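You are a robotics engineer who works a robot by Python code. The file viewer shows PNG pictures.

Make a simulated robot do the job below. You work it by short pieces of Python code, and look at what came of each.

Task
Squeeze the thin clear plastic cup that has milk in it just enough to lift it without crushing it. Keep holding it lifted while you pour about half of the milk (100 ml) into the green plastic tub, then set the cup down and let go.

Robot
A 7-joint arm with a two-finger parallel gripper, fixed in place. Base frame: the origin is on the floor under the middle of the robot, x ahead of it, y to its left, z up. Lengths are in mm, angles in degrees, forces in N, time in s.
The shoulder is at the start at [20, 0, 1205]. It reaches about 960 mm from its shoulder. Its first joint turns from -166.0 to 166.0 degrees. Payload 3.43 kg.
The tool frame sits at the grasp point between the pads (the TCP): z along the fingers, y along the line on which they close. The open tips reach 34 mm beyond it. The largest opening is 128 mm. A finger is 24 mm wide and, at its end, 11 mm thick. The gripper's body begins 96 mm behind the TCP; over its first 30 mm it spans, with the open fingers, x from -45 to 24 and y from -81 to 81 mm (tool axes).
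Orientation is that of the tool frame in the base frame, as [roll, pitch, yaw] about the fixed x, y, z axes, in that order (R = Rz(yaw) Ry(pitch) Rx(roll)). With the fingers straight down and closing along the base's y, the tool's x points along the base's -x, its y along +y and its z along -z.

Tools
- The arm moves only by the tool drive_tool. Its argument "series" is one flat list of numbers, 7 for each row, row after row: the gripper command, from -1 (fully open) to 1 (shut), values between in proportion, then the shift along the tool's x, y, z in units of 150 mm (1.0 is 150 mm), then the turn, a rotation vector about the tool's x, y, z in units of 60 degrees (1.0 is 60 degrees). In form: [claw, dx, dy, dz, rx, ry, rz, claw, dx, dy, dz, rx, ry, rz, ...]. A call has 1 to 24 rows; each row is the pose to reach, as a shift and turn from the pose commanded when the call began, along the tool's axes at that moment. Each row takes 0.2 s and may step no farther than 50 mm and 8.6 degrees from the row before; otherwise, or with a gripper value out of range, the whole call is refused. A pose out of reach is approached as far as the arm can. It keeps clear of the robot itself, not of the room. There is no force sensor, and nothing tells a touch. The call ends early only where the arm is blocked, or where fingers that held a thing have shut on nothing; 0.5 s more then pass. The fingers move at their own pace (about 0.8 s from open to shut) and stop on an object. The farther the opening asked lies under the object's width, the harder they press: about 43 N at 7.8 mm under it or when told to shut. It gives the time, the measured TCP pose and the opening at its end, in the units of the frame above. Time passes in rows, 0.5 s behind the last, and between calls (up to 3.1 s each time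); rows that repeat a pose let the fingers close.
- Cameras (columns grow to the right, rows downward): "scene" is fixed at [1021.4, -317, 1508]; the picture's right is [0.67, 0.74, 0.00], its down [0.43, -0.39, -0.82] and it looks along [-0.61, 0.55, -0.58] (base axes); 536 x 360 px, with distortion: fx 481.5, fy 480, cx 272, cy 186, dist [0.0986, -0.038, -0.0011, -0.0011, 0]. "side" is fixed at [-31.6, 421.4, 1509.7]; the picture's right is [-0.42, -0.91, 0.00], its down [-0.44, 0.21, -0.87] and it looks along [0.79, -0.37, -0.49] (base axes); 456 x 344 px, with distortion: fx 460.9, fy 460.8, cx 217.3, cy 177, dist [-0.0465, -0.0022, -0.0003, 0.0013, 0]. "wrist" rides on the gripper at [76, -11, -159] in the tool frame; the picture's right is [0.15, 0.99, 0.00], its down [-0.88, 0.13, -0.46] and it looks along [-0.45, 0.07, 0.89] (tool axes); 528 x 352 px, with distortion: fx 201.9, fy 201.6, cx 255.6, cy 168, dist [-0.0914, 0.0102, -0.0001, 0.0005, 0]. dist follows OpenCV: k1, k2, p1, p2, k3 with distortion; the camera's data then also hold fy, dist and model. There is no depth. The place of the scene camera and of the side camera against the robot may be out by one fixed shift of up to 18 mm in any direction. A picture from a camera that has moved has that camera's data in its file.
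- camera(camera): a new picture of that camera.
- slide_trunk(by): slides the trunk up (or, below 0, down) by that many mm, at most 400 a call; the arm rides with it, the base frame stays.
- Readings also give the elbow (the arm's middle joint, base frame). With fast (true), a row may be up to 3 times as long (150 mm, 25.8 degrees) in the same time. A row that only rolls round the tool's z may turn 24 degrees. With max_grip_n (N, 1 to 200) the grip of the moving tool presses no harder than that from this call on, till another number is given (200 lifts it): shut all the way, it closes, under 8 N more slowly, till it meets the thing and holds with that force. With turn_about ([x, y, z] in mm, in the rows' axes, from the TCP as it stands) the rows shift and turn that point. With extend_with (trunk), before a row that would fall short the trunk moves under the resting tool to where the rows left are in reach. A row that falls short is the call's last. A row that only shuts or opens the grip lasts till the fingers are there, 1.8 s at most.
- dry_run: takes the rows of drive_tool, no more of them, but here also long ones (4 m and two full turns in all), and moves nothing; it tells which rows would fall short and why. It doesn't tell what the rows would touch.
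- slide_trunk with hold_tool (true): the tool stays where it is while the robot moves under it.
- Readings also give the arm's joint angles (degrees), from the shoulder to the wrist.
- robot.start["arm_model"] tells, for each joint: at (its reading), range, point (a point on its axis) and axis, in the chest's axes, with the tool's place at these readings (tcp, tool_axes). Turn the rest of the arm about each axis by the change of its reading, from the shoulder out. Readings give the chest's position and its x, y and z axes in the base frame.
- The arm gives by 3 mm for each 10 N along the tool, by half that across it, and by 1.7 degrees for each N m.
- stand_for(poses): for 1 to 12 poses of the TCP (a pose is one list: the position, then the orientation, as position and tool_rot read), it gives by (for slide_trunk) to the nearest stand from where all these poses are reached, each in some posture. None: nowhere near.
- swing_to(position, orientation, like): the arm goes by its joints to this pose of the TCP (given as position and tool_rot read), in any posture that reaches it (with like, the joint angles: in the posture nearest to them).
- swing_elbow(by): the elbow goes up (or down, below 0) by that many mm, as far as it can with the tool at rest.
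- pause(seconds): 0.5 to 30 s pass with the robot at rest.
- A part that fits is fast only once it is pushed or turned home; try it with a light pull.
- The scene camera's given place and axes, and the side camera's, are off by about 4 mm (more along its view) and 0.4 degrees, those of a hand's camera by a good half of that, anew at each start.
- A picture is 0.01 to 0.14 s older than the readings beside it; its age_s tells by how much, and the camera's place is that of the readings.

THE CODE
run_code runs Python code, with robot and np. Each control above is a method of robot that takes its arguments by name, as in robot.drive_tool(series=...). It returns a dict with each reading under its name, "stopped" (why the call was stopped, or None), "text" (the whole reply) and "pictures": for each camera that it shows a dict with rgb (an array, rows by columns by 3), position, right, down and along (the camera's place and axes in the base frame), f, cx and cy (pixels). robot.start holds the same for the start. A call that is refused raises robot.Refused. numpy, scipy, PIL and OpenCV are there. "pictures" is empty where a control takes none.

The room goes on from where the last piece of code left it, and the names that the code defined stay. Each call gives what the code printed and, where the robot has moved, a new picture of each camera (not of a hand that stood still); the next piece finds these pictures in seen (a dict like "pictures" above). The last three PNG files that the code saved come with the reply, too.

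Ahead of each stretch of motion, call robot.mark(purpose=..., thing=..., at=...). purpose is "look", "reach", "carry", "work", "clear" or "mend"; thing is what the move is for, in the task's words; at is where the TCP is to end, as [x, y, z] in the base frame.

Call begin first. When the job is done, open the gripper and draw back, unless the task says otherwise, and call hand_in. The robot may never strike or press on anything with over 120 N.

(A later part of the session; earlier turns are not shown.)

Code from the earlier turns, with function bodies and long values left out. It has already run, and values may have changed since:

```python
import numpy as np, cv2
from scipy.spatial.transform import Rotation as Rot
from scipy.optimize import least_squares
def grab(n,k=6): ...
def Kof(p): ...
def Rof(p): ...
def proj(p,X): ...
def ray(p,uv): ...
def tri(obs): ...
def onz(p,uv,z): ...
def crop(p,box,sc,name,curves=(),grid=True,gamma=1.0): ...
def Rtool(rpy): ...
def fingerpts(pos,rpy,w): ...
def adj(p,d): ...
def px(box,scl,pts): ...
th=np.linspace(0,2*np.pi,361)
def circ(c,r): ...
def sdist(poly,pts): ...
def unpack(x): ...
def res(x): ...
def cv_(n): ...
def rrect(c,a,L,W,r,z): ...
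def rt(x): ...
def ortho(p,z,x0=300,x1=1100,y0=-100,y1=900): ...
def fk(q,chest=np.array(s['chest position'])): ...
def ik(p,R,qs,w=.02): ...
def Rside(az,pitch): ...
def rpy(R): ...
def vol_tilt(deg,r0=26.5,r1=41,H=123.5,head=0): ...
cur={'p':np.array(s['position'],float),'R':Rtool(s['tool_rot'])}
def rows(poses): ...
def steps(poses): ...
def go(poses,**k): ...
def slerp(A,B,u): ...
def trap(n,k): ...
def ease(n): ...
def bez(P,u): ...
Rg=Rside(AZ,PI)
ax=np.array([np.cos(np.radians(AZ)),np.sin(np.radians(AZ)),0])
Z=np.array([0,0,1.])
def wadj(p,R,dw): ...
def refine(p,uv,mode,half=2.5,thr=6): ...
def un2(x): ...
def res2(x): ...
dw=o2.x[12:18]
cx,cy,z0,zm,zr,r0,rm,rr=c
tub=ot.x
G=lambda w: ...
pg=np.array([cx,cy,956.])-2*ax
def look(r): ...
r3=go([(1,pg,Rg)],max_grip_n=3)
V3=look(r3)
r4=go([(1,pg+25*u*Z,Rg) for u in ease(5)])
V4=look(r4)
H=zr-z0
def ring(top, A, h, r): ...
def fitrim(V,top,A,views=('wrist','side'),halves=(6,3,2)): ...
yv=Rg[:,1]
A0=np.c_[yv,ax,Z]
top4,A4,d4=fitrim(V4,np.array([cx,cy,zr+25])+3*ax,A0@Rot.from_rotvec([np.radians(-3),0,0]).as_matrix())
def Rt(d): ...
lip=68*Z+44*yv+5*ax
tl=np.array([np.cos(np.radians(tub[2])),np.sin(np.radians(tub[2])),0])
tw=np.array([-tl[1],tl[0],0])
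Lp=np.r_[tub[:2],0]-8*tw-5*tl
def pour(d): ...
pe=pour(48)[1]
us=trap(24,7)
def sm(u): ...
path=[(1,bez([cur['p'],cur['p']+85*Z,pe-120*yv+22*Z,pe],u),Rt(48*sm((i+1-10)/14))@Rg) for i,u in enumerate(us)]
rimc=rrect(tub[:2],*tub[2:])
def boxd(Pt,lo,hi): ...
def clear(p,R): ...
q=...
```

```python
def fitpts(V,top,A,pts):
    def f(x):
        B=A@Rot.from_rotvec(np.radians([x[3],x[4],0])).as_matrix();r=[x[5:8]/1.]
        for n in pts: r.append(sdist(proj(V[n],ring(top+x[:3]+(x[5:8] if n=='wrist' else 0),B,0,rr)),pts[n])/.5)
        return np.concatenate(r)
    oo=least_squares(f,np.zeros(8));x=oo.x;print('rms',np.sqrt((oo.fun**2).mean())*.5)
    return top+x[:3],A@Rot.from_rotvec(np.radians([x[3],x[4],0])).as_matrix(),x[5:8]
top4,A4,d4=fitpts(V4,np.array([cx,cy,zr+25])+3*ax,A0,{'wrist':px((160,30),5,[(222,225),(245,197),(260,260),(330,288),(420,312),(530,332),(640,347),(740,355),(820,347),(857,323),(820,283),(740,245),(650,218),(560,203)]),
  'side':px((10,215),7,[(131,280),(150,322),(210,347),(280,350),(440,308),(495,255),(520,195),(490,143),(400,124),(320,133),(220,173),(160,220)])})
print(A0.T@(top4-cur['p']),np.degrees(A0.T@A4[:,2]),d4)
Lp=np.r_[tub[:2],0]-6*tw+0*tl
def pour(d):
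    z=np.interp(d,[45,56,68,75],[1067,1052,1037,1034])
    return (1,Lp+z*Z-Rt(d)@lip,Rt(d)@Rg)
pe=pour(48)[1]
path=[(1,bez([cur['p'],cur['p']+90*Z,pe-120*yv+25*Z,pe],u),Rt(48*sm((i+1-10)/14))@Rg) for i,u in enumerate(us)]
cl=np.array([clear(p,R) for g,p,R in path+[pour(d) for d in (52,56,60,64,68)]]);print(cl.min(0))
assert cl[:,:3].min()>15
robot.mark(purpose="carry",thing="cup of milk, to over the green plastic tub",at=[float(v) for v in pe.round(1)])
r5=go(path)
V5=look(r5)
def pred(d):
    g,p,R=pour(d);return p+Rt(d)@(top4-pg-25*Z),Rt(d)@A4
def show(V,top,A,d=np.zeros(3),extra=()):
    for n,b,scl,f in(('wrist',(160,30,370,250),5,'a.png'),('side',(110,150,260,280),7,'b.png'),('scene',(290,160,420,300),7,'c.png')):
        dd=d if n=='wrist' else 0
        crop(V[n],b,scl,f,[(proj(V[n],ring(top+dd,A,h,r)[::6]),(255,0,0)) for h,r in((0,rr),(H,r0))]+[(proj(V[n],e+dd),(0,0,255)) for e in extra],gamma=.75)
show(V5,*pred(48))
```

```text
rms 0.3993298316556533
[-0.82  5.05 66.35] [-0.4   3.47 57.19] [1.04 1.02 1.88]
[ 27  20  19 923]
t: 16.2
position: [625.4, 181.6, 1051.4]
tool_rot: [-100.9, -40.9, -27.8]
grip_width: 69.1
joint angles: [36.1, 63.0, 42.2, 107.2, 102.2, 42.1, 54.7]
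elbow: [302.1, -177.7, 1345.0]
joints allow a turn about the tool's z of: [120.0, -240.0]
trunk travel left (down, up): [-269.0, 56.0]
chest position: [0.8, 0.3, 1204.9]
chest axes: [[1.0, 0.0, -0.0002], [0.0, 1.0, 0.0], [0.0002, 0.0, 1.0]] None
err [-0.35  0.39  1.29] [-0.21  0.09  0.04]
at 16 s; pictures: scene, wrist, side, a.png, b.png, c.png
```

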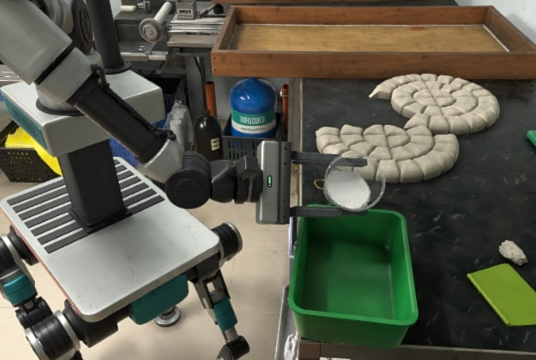

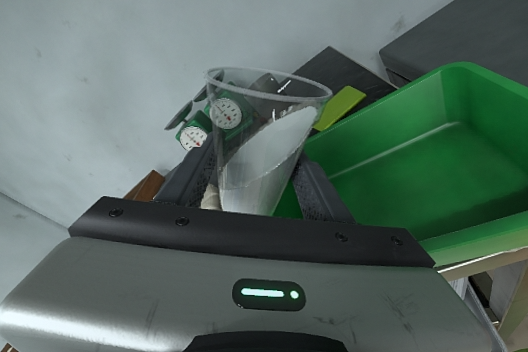

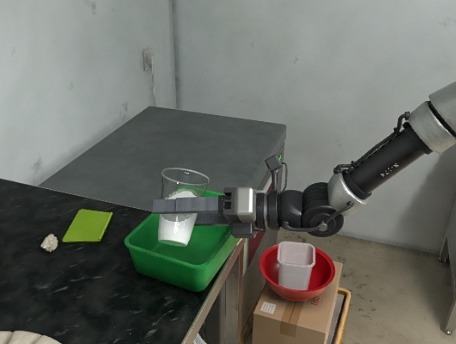

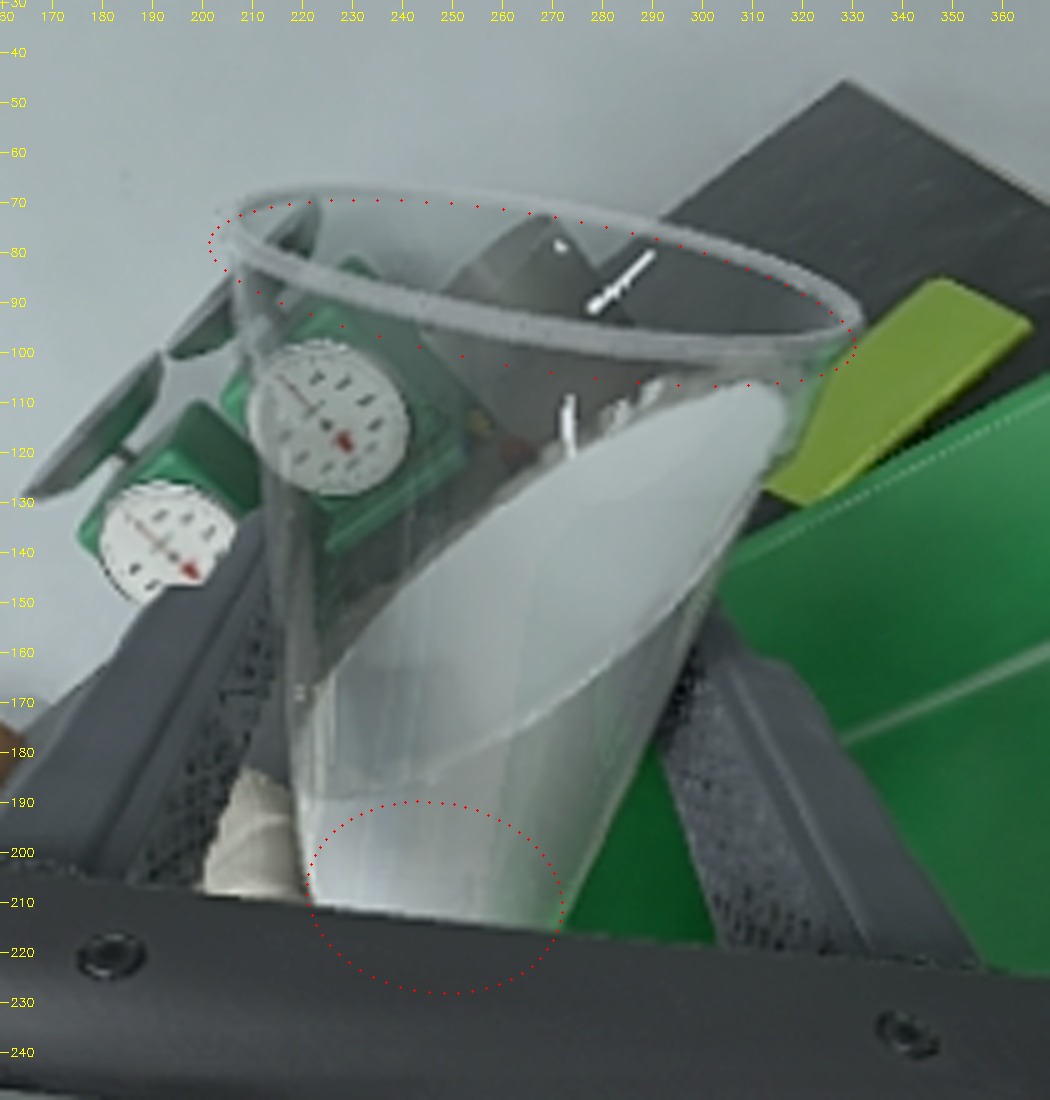

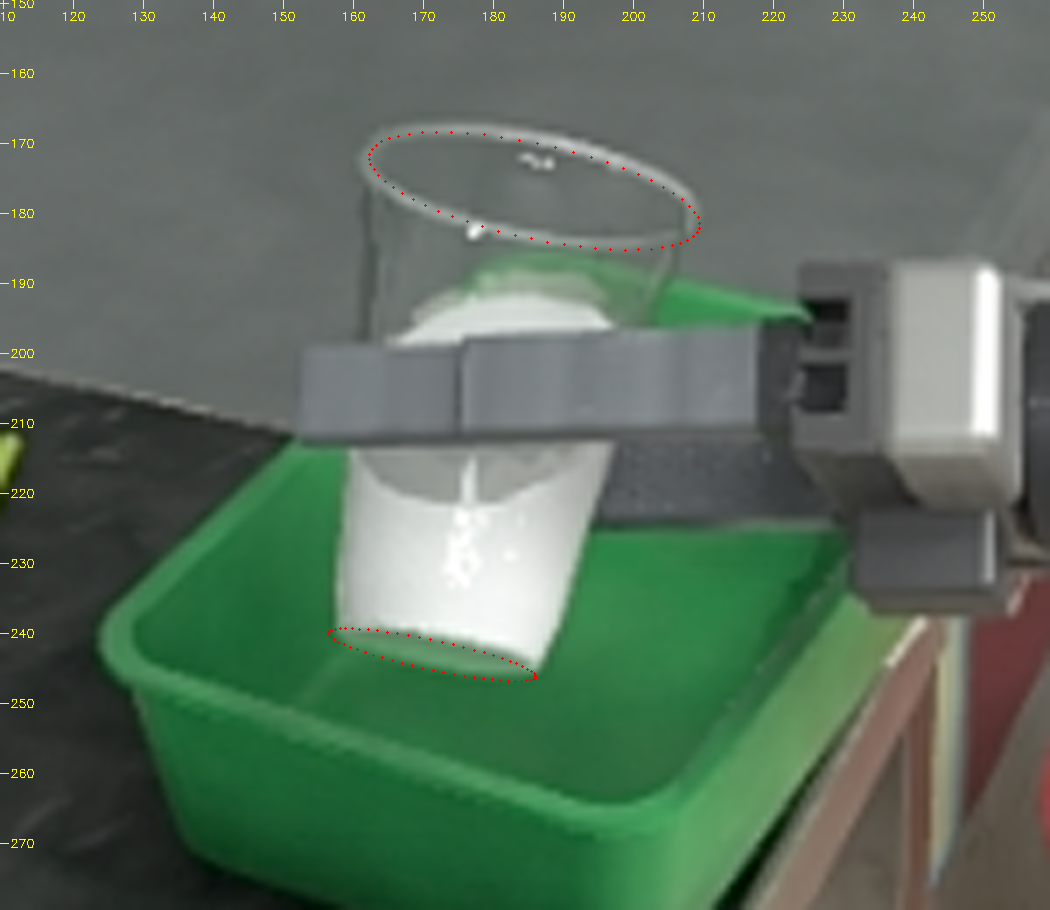

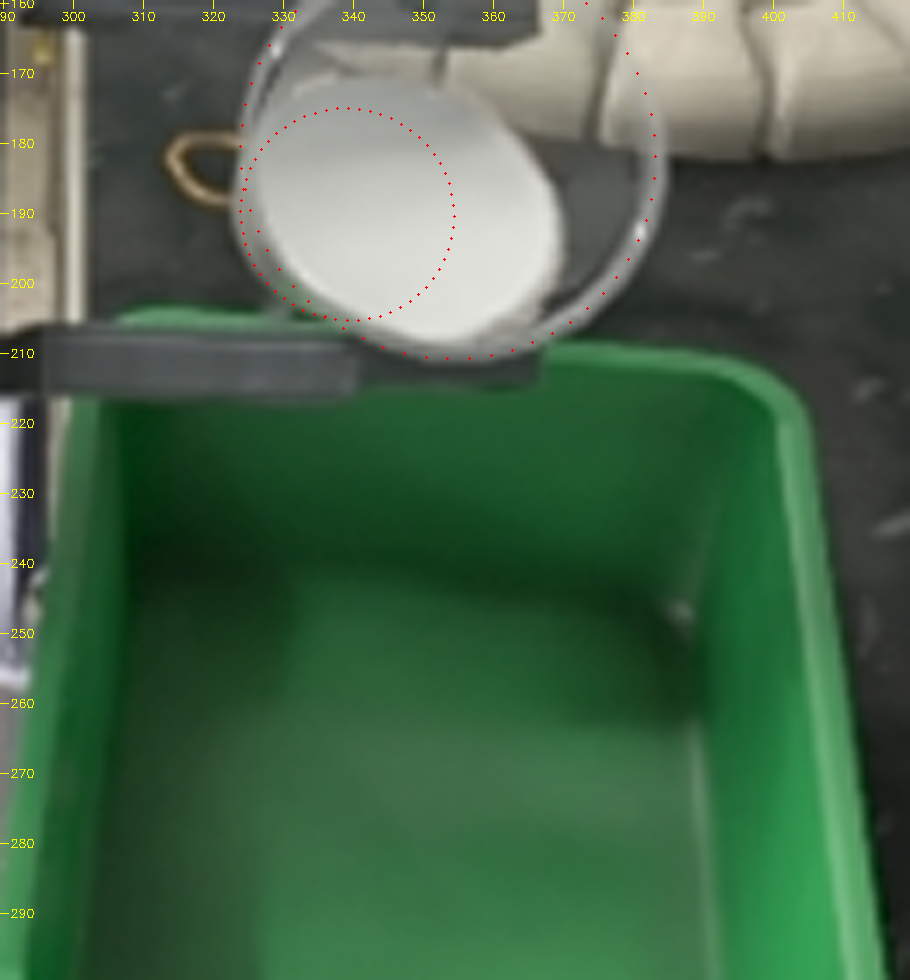

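```python
kk=(rm-r0)/(zm-z0);r1_=r0+kk*H;print('H',H,'r0',r0,'r1',r1_)
def surf(top,A,n,c):
    e=np.outer(np.cos(th),A[:,0])+np.outer(np.sin(th),A[:,1]);b=top-A[:,2]*H+r0*e;d=A[:,2]+kk*e
    h=(c-b@n)/(d@n);return b+h[:,None]*d,h
def volume(top,A,n,c):
    h=(np.arange(1000)+.5)/1000*H;r=r0+kk*h;ct=A[:,2]@n;st=max(1e-6,np.sqrt(max(0,1-ct*ct)))
    u=((top-A[:,2]*H)@n+h*ct-c)/st;k=np.clip(u/r,-1,1);return (r*r*(np.arccos(k)-k*np.sqrt(1-k*k))).sum()*H/1e6
def meas(V,top,A,rimp,milkp,wallp=None,lev=None):
    W=V['wrist']
    def un(x):
        B=A@Rot.from_rotvec(np.radians([x[3],x[4],0])).as_matrix();n=Rot.from_rotvec(np.radians([x[6],x[7],0])).apply(Z)
        t=top+x[:3];return t,B,n,(t-B[:,2]*60)@n+x[5]
    def f(x):
        t,B,n,c=un(x)
        return np.r_[x[:3]/5,x[6:8]/.5,sdist(proj(W,ring(t,B,0,rr)),rimp)/.5,sdist(proj(W,surf(t,B,n,c)[0]),milkp)/.5]
    oo=least_squares(f,np.r_[np.zeros(5),lev or 0,0,0]);t,B,n,c=un(oo.x)
    print('rms',np.sqrt((oo.fun**2).mean())*.5,oo.x,'tilt',np.degrees(np.arccos(B[2,2])),'tilt to surface',np.degrees(np.arccos(B[:,2]@n)),'freeboard',(ring(t,B,0,r1_)@n).min()-c,'VOL',volume(t,B,n,c))
    S,h=surf(t,B,n,c)
    crop(W,(160,30,370,250),5,'a.png',[(proj(W,ring(t,B,hh,r)[::6]),(255,0,0)) for hh,r in((0,rr),(H,r0))]+[(proj(W,S[h>0][::4]),(0,0,255))],gamma=.75)
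    return t,B,n,c
bW=(160,30)
m5=meas(V5,*pred(48),px(bW,5,[(232,222),(262,197),(330,190),(430,192),(560,206),(650,222),(740,248),(815,283),(853,322),(820,343),(740,349),(640,341),(530,326),(420,304),(330,281),(262,253)]),
  px(bW,5,[(320,678),(360,628),(420,570),(490,512),(560,463),(640,417),(700,392),(745,381),(778,395),(787,425),(762,490),(712,570),(660,625),(600,672),(540,712),(470,750)]))
for d in range(54,72,1): print(d,round(vol_tilt(d,r0,r1_,H)),end='; ')
```

```text
H 124.22873695333158 r0 26.71696093359346 r1 41.24016813639378
rms 0.7367517424807404 [ 4.26  0.77  0.18 -1.42  0.15  0.85  1.13  0.25] tilt 47.93823738431537 tilt to surface 47.05641895815296 freeboard 9.842646053980616 VOL 201.67360761020572
54 215; 55 208; 56 201; 57 193; 58 185; 59 177; 60 169; 61 160; 62 151; 63 141; 64 132; 65 123; 66 113; 67 104; 68 95; 69 86; 70 78; 71 70;
at 16 s; pictures: a.png
```

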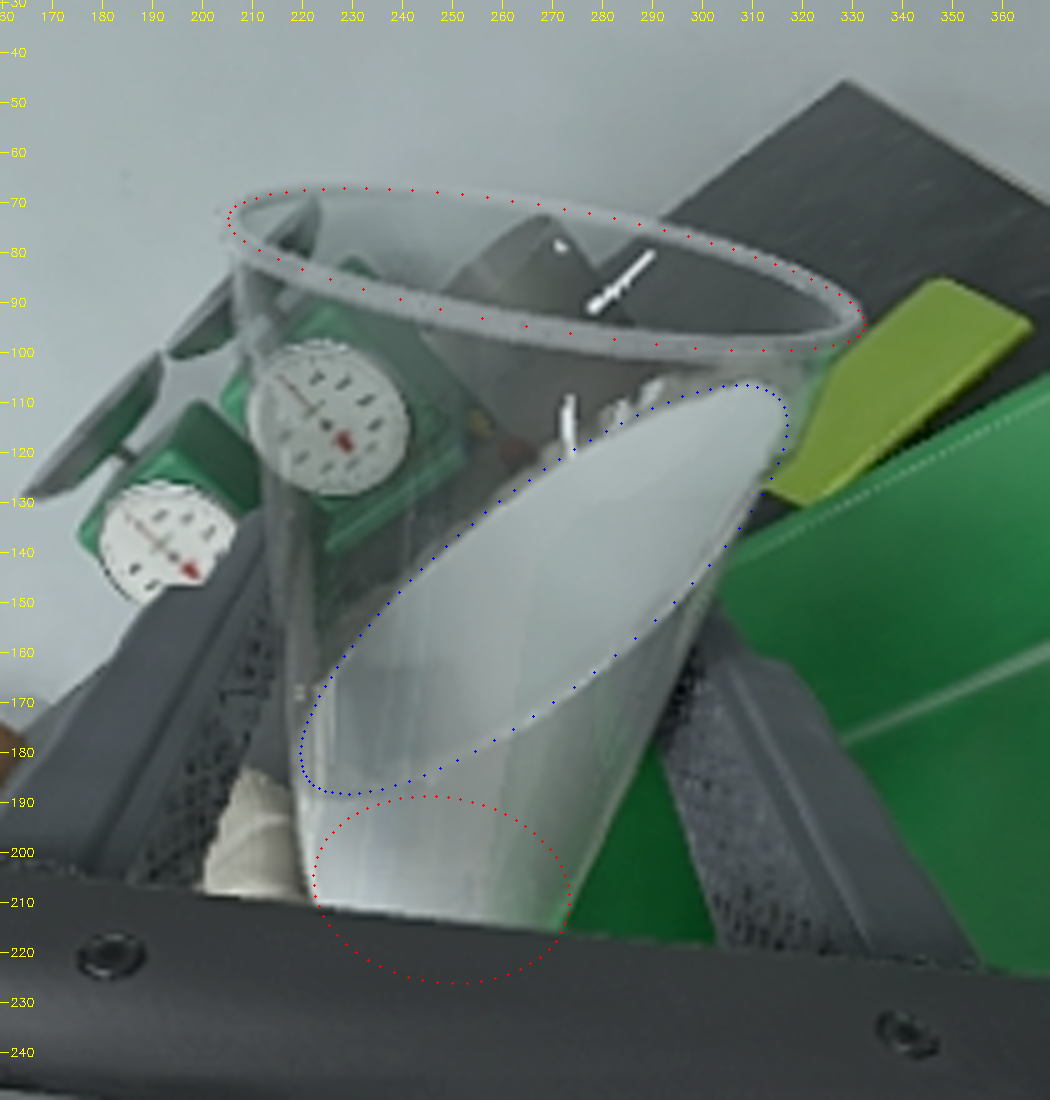

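```python
ang=np.interp(np.arange(1,25),[0,1,2,4,6,22,24],[48,49,51,54.5,56.3,64.5,65])
path=[pour(d) for d in ang]
robot.mark(purpose="work",thing="pour half of the milk into the green plastic tub",at=[float(v) for v in path[-1][1].round(1)])
r6=go(path)
V6=look(r6)
show(V6,*pred(65))
```

```text
t: 21.4
position: [627.3, 181.7, 1051.5]
tool_rot: [-95.8, -24.7, -30.5]
grip_width: 69.1
joint angles: [37.1, 65.6, 43.1, 105.1, 97.2, 44.0, 73.6]
elbow: [307.2, -183.8, 1330.9]
joints allow a turn about the tool's z of: [100.0, -250.0]
trunk travel left (down, up): [-269.0, 56.0]
chest position: [0.8, 0.3, 1204.9]
chest axes: [[1.0, 0.0, -0.0001], [0.0, 1.0, 0.0], [0.0001, 0.0, 1.0]] None
err [ 1.73  0.32 -0.39] [-0.35 -0.12  0.19]
at 22 s; pictures: scene, wrist, side, a.png, b.png, c.png
```

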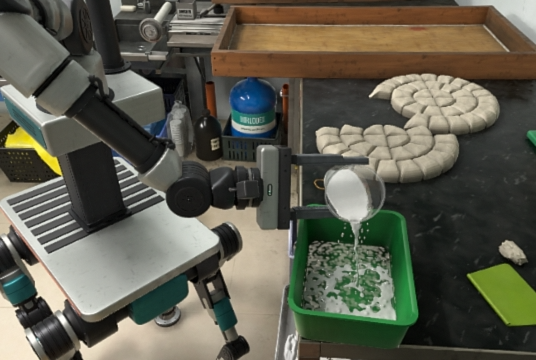

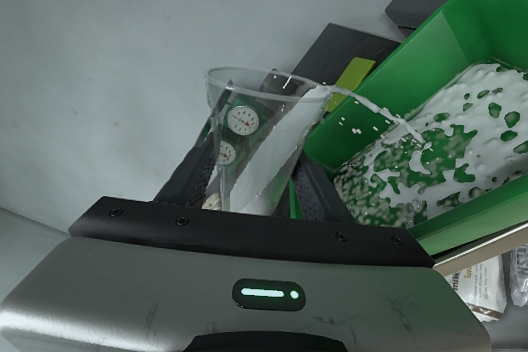

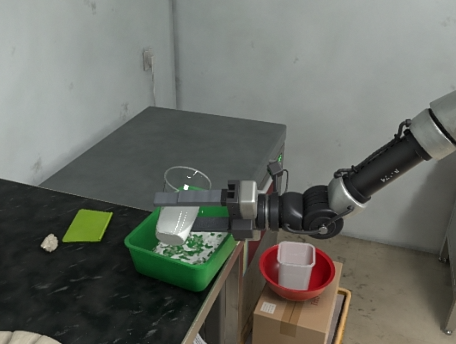

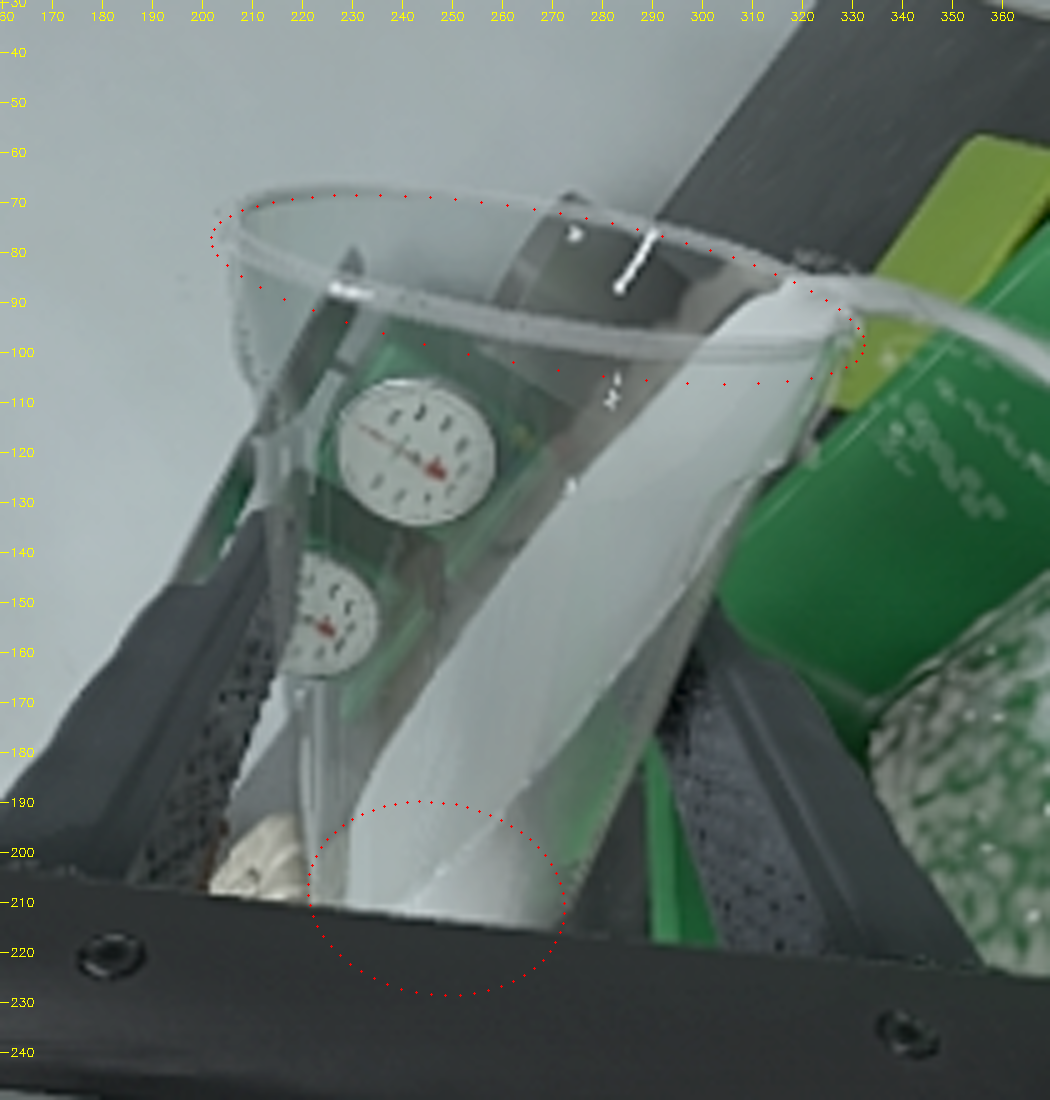

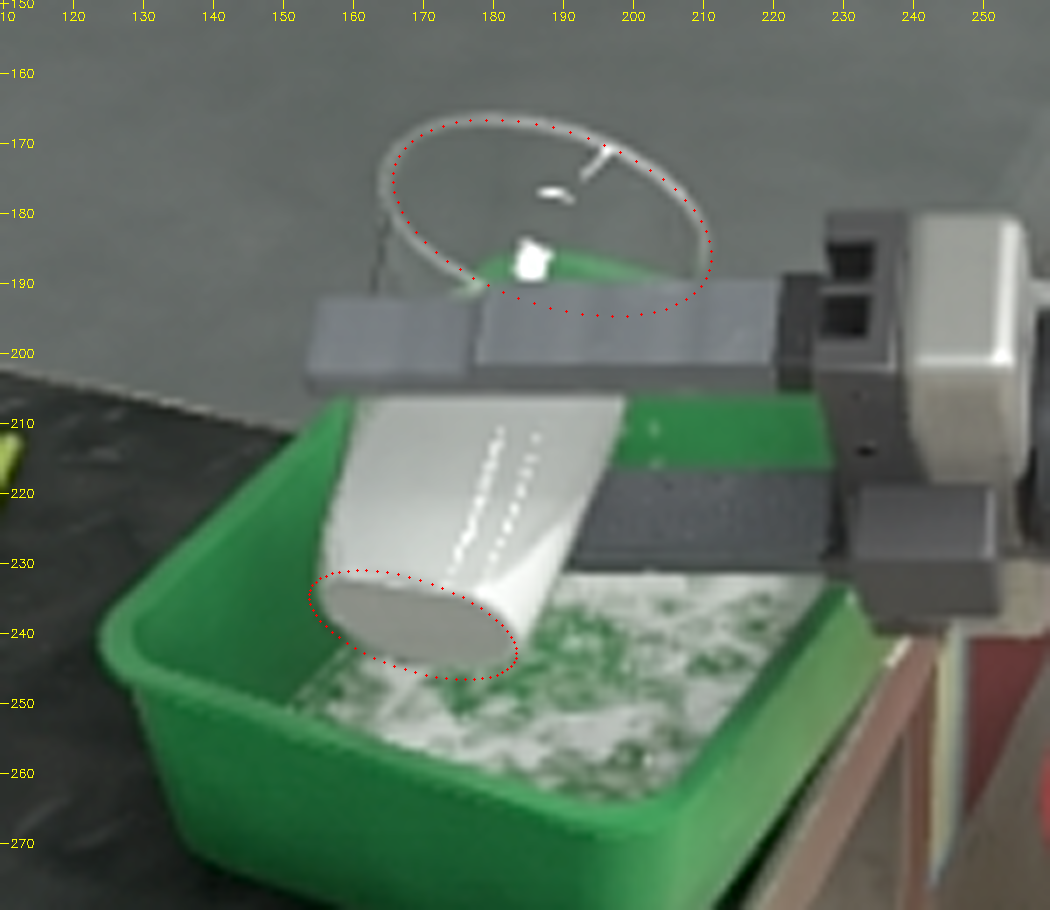

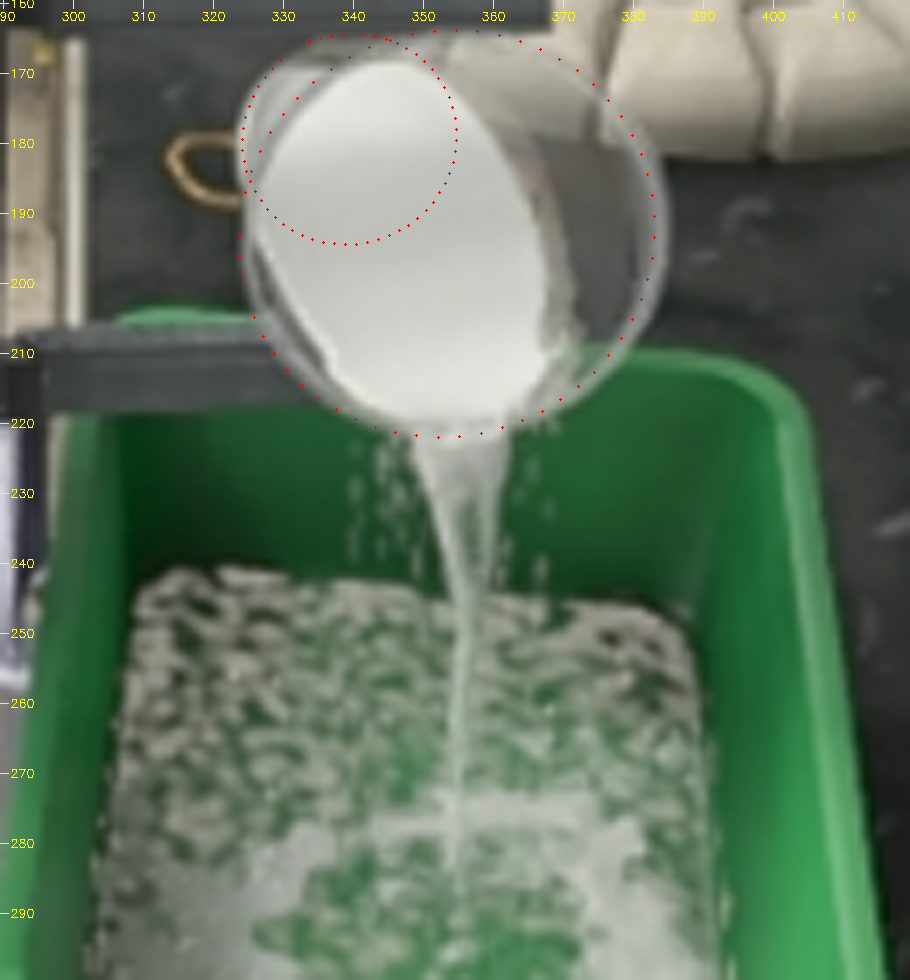

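```python
rimW=px(bW,5,[(232,222),(262,197),(330,190),(430,192),(560,206),(650,223),(740,248),(820,344),(740,350),(640,342),(530,327),(420,305),(330,283),(262,254)])
m6=meas(V6,*pred(65),rimW,px(bW,5,[(350,860),(358,800),(385,735),(430,675),(490,585),(560,490),(630,405),(720,315),(770,432),(725,520),(680,595),(620,672),(560,745),(490,820),(440,872)]),lev=-10)
Vn=dict(V6);Vn['wrist']=wadj(grab('wrist',1),Rtool(r6['tool_rot']),dw)
crop(Vn['wrist'],(160,30,370,250),5,'b.png',gamma=.75)
```

```text
rms 0.763279664878556 [ 5.55  4.57 -0.64 -1.15 -0.74 -9.08  1.06 -1.36] tilt 63.948874836243796 tilt to surface 64.35443563478385 freeboard -2.132549024756713 VOL 144.54399817620438
at 25 s; pictures: a.png, b.png
```

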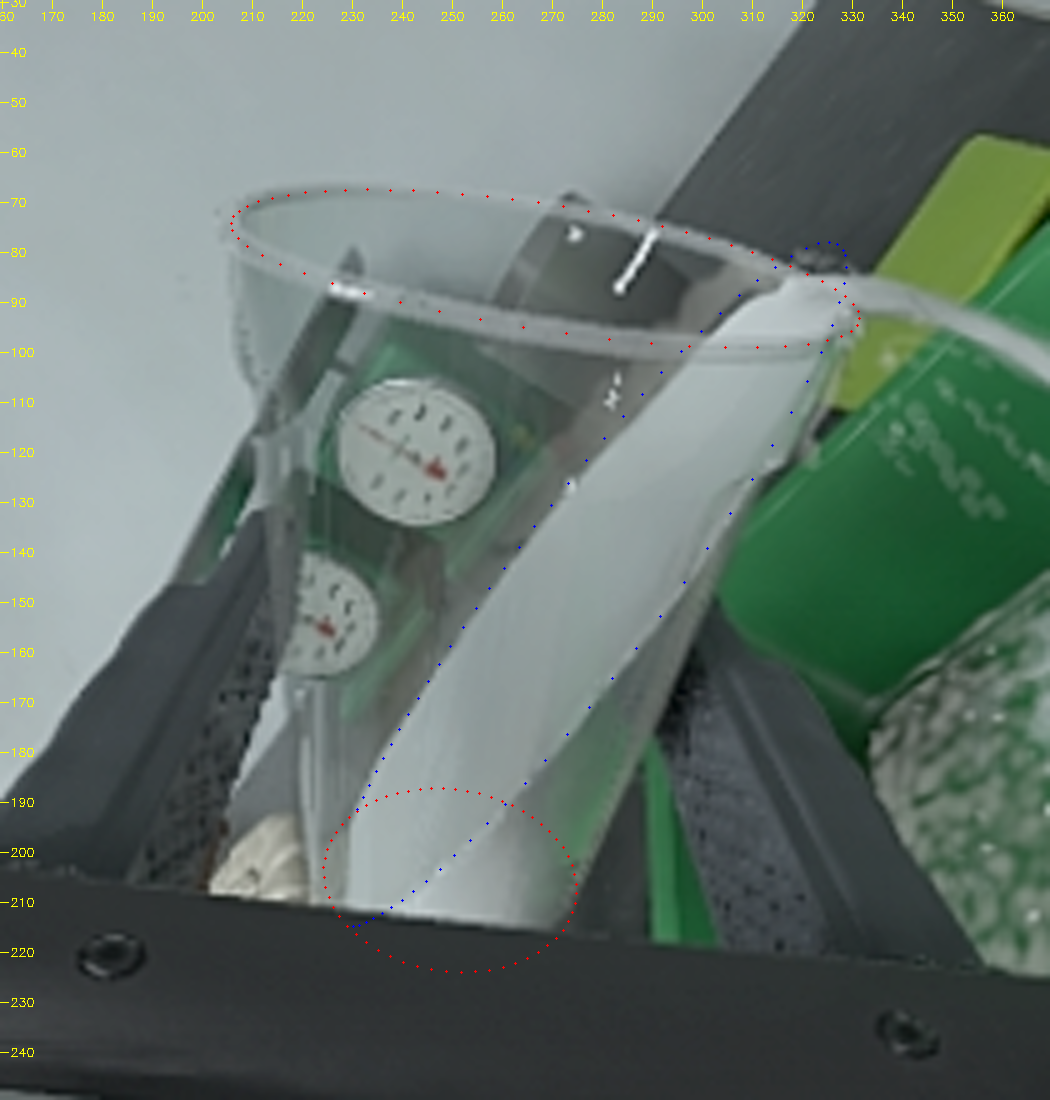

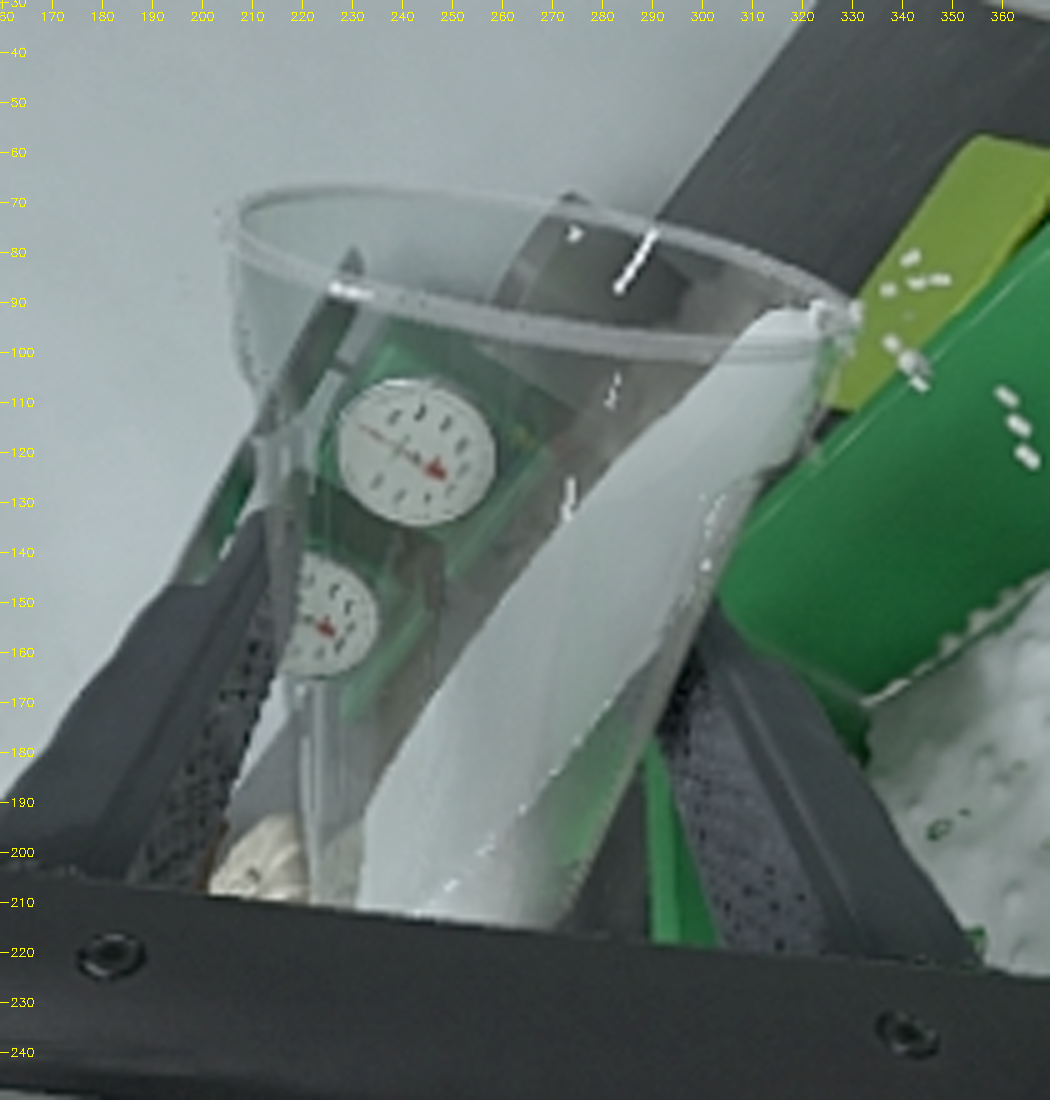

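```python
V7=look(r6)
m7=meas(Vn,*pred(65),np.vstack([rimW,px(bW,5,[(815,283),(853,322)])]),px(bW,5,[(358,880),(366,820),(392,760),(440,680),(495,600),(570,508),(650,420),(725,345),(770,440),(725,525),(690,600),(620,693),(552,772),(487,850),(448,885)]),lev=-10)
crop(V7['wrist'],(160,30,370,250),5,'b.png',gamma=.75)
crop(V7['side'],(140,155,230,260),10,'c.png',gamma=1.5)
```

```text
rms 0.850413201083762 [  6.18   5.88  -0.6   -1.05  -0.77 -12.95   0.72  -1.85] tilt 63.91123252887388 tilt to surface 64.91243254212299 freeboard 1.0447372161090698 VOL 115.84717761165928
at 28 s; pictures: a.png, b.png, c.png
```

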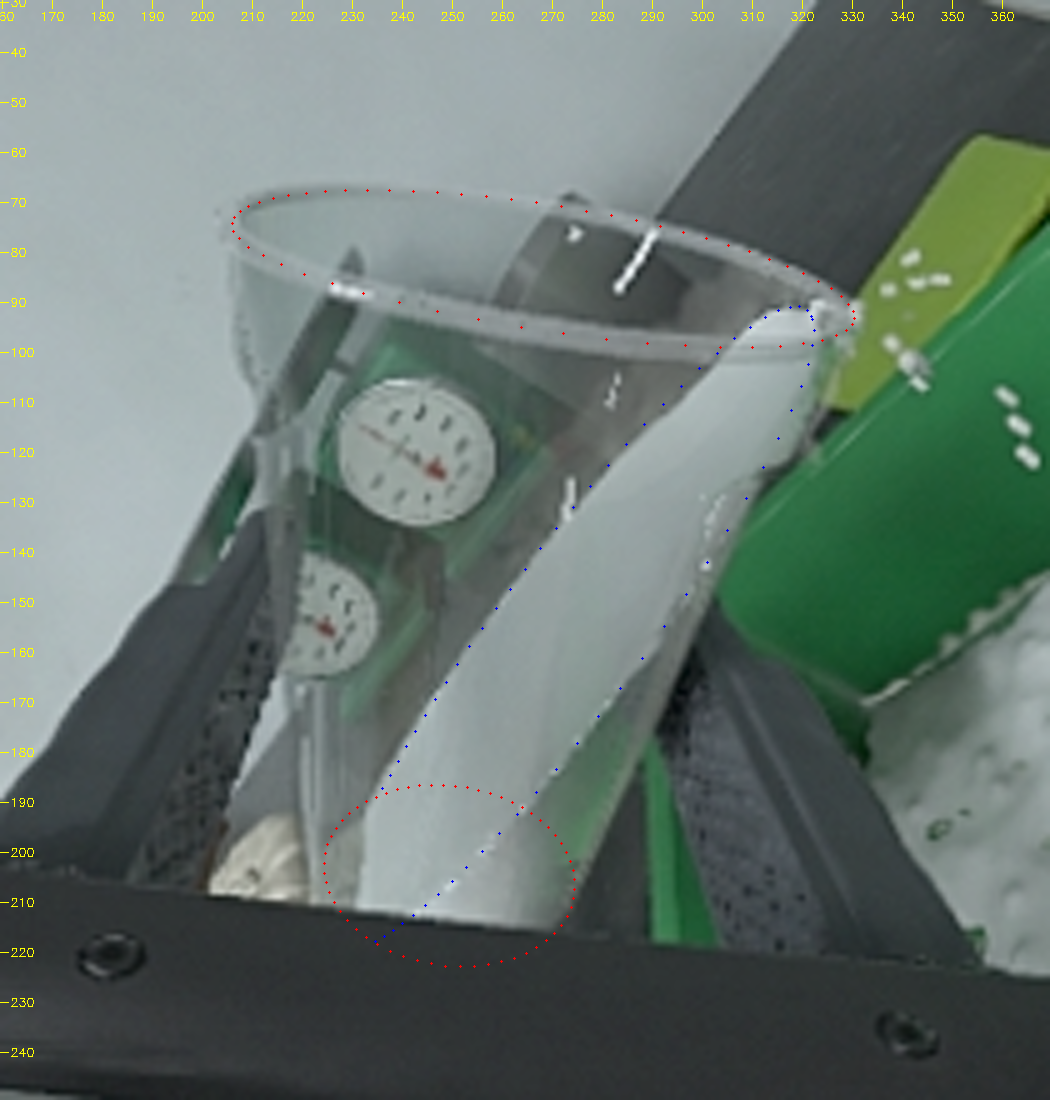

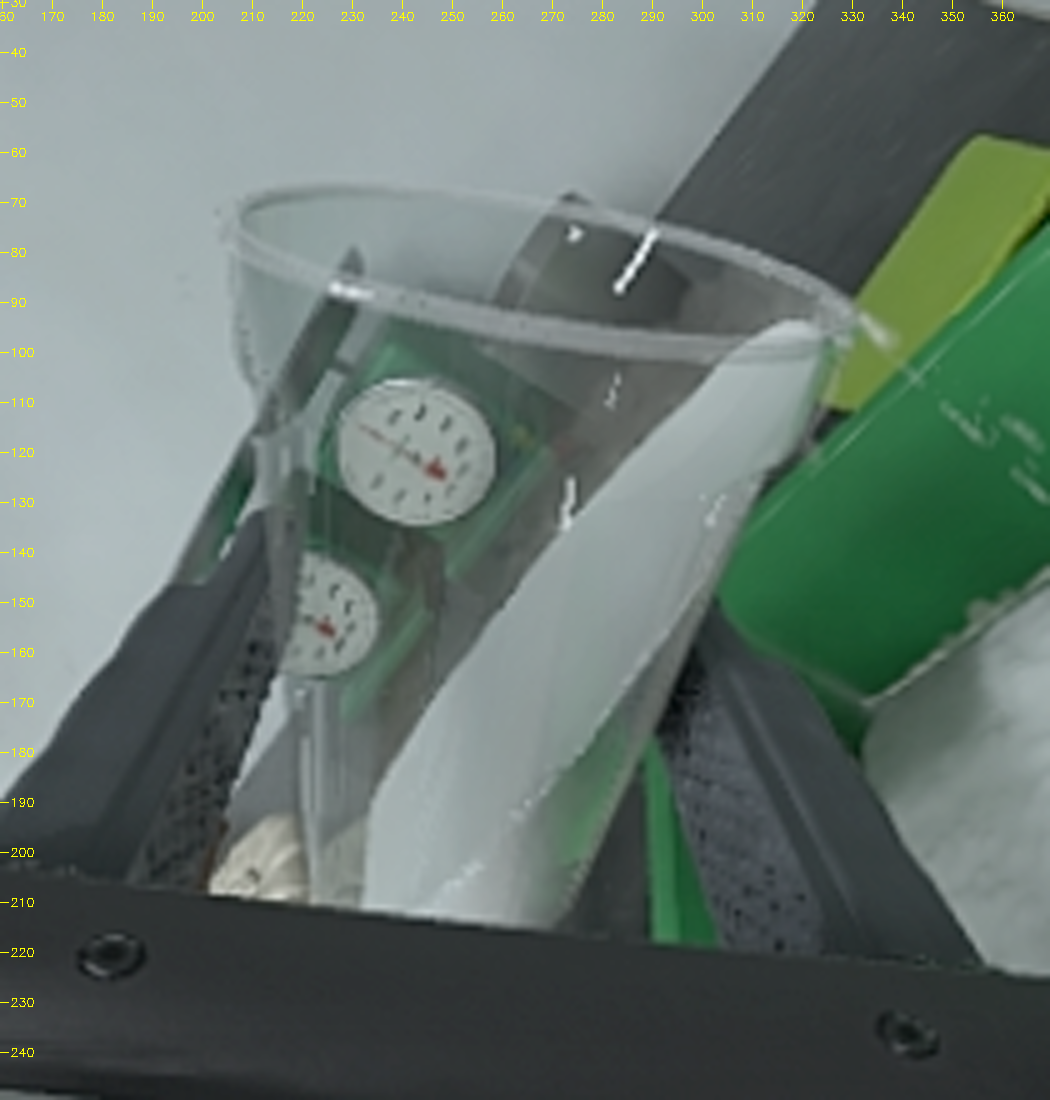

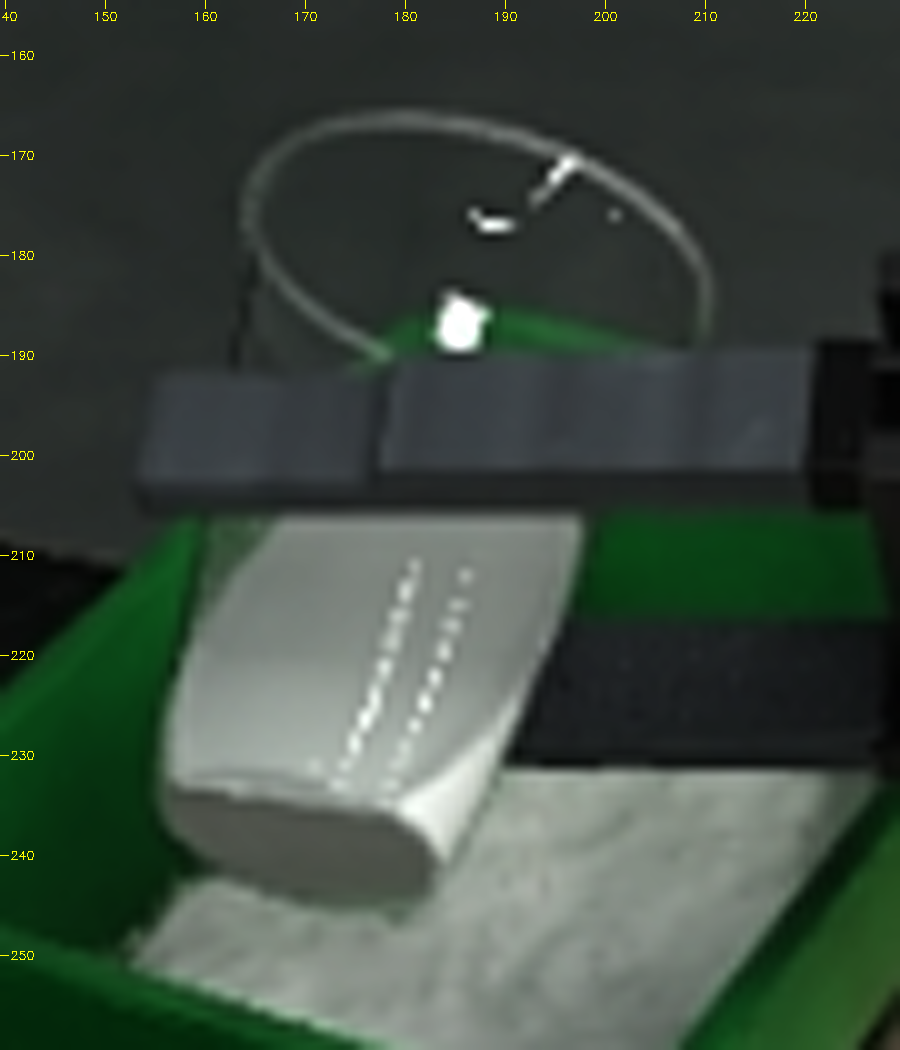

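```python
V8=look(r6)
rimA=np.vstack([rimW,px(bW,5,[(815,283),(853,320)])])
wallA=px(bW,5,[(578,880),(610,820),(650,742),(690,660),(730,565),(312,890),(303,820),(293,740),(284,680)])
m5p=px(bW,5,[(320,678),(360,628),(420,570),(490,512),(560,463),(640,417),(700,392),(745,381),(778,395),(787,425),(762,490),(712,570),(660,625),(600,672),(540,712),(470,750)])
m7p=px(bW,5,[(364,880),(371,815),(398,755),(445,680),(502,600),(578,510),(655,425),(735,350),(790,321),(770,445),(722,535),(685,610),(620,700),(552,775),(487,853),(448,885)])
bS=(140,155)
rimS=px(bS,10,[(249,215),(265,160),(330,125),(410,118),(500,135),(600,177),(670,230),(705,285),(703,335),(275,280),(330,325),(380,352)])
botS=px(bS,10,[(160,810),(180,850),(240,888),(310,905),(390,908),(437,872),(420,835)])
linS=px(bS,10,[(200,787),(260,793),(330,800),(380,805)])
srfS=px(bS,10,[(270,525),(230,580),(195,640),(170,710),(410,795),(460,762),(505,715),(545,650),(575,570)])
def eq(A,e): return np.outer(np.cos(th)*(1-e),A[:,0])+np.outer(np.sin(th)*(1+e),A[:,1])
def ringe(t,A,h,r,e): return t-A[:,2]*h+r*eq(A,e)
def surfe(t,A,n,c,e):
    E=eq(A,e);b=t-A[:,2]*H+r0*E;d=A[:,2]+kk*E;h=(c-b@n)/(d@n);return b+h[:,None]*d,h
def wallres(W,t,A,pts,e):
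    out=[]
    for uv in pts:
        d=A.T@ray(W,uv);o_=A.T@(W['position']-(t-A[:,2]*H));ss=np.linspace(100,300,400)[:,None];X=o_+ss*d
        out.append((np.hypot(X[:,0]/(1-e),X[:,1]/(1+e))-(r0+kk*X[:,2]+1.2)).min())
    return np.array(out)
def joint(mp,useS=True,v=True):
    W7,W5,S=V7['wrist'],V5['wrist'],V7['side'];t0,B0=pred(65);M=Rof(W5).T@Rof(W7)
    def un(x):
        B=B0@Rot.from_rotvec(np.radians([x[3],x[4],0])).as_matrix();t=t0+x[:3]
        n7=Rot.from_rotvec(np.radians([x[6],x[7],0])).apply(Z);n5=Rot.from_rotvec(np.radians([x[9],x[10],0])).apply(Z)
        t5=M@(t-W7['position'])+W5['position'];B5=M@B
        return t,B,n7,(t-B[:,2]*60)@n7+x[5],t5,B5,n5,(t5-B5[:,2]*60)@n5+x[8],x[11]/100
    def f(x):
        t,B,n,c,t5,B5,n5,c5,e=un(x)
        r=[x[:3]/6,x[6:8]/.4,x[9:11]/.8,[(x[11]-1.5)/1.5],x[12:15]/3,sdist(proj(W7,ringe(t,B,0,rr,e*.5)),rimA)/.5,wallres(W7,t,B,wallA,e)/.7,
           sdist(proj(W7,surfe(t,B,n,c,e)[0]),mp)/.8,sdist(proj(W5,surfe(t5,B5,n5,c5,e)[0]),m5p)/.8]
        if useS:
            d=x[12:15];Sf,h=surfe(t,B,n,c,e);i=np.where(np.diff(np.sign(h)))[0]
            r+=[sdist(proj(S,ringe(t+d,B,0,rr,e*.5)),rimS)/.4,sdist(proj(S,ringe(t+d,B,H,r0,0)),botS)/.6,sdist(proj(S,Sf+d),srfS)/.6]
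            if len(i)==2:
                E=np.array([Sf[j]+(Sf[j+1]-Sf[j])*h[j]/(h[j]-h[j+1]) for j in i]);E=np.array([2*E[0]-E[1],2*E[1]-E[0]]);r+=[sdist(proj(S,E+d),linS)/.5]
            else: r+=[np.ones(4)*5]
        return np.concatenate(r)
    x0=np.zeros(15);x0[5]=-13;oo=least_squares(f,x0,loss='soft_l1');t,B,n,c,t5,B5,n5,c5,e=un(oo.x)
    print('rms',np.sqrt((oo.fun**2).mean()).round(2),oo.x,'\n tilt',np.degrees(np.arccos(B[:,2]@n)).round(1),'fb',((ring(t,B,0,r1_)@n).min()-c).round(1),'V',volume(t,B,n,c).round(1),'V48',volume(t5,B5,n5,c5).round(1))
    return t,B,n,c,e,oo.x[12:15]
joint(m7p,False);t,B,n,cc_,e,dS=joint(m7p)
Sf,h=surfe(t,B,n,cc_,e)
far=px(bW,5,np.c_[np.linspace(400,720,20),np.interp(np.linspace(400,720,20),[398,445,502,578,655,735],[755,680,600,510,425,350])])
for nm,Vx in(('22',V6),('25',Vn),('28',V7),('31',V8)):
    u,k=refine(Vx['wrist'],far,'edge',6);print(nm,np.median((u-far)@np.array([.78,.62])).round(2))
crop(V8['wrist'],(160,30,370,250),5,'a.png',[(proj(V8['wrist'],ringe(t,B,0,rr,e/2)[::6]),(255,0,0)),(proj(V8['wrist'],ring(t,B,H,r0)[::6]),(255,0,0)),(proj(V8['wrist'],Sf[h>0][::4]),(0,0,255))],gamma=.75)
crop(V8['side'],(140,155,230,260),10,'b.png',[(proj(V8['side'],ringe(t+dS,B,0,rr,e/2)[::6]),(255,0,0)),(proj(V8['side'],ring(t+dS,B,H,r0)[::6]),(255,0,0)),(proj(V8['side'],Sf[h>0][::4]+dS),(0,0,255))])
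crop(V8['scene'],(270,140,440,350),5,'c.png')
```

```text
rms 1.32 [  4.64   3.15  -0.23  -1.42  -0.07 -12.97  -0.    -0.43   0.44   0.3   -0.13   1.33   0.    -0.     0.  ] 
 tilt 65.0 fb 1.0 V 115.7 V48 199.9
rms 1.18 [  4.59   3.09  -0.23  -1.46  -0.07 -12.91  -0.09  -0.26   0.47   0.35  -0.11   1.17   0.59  -2.88  -1.55] 
 tilt 64.9 fb 1.0 V 116.2 V48 200.0
22 -3.58
25 -0.32
28 0.4
31 0.62
at 31 s; pictures: a.png, b.png, c.png
```

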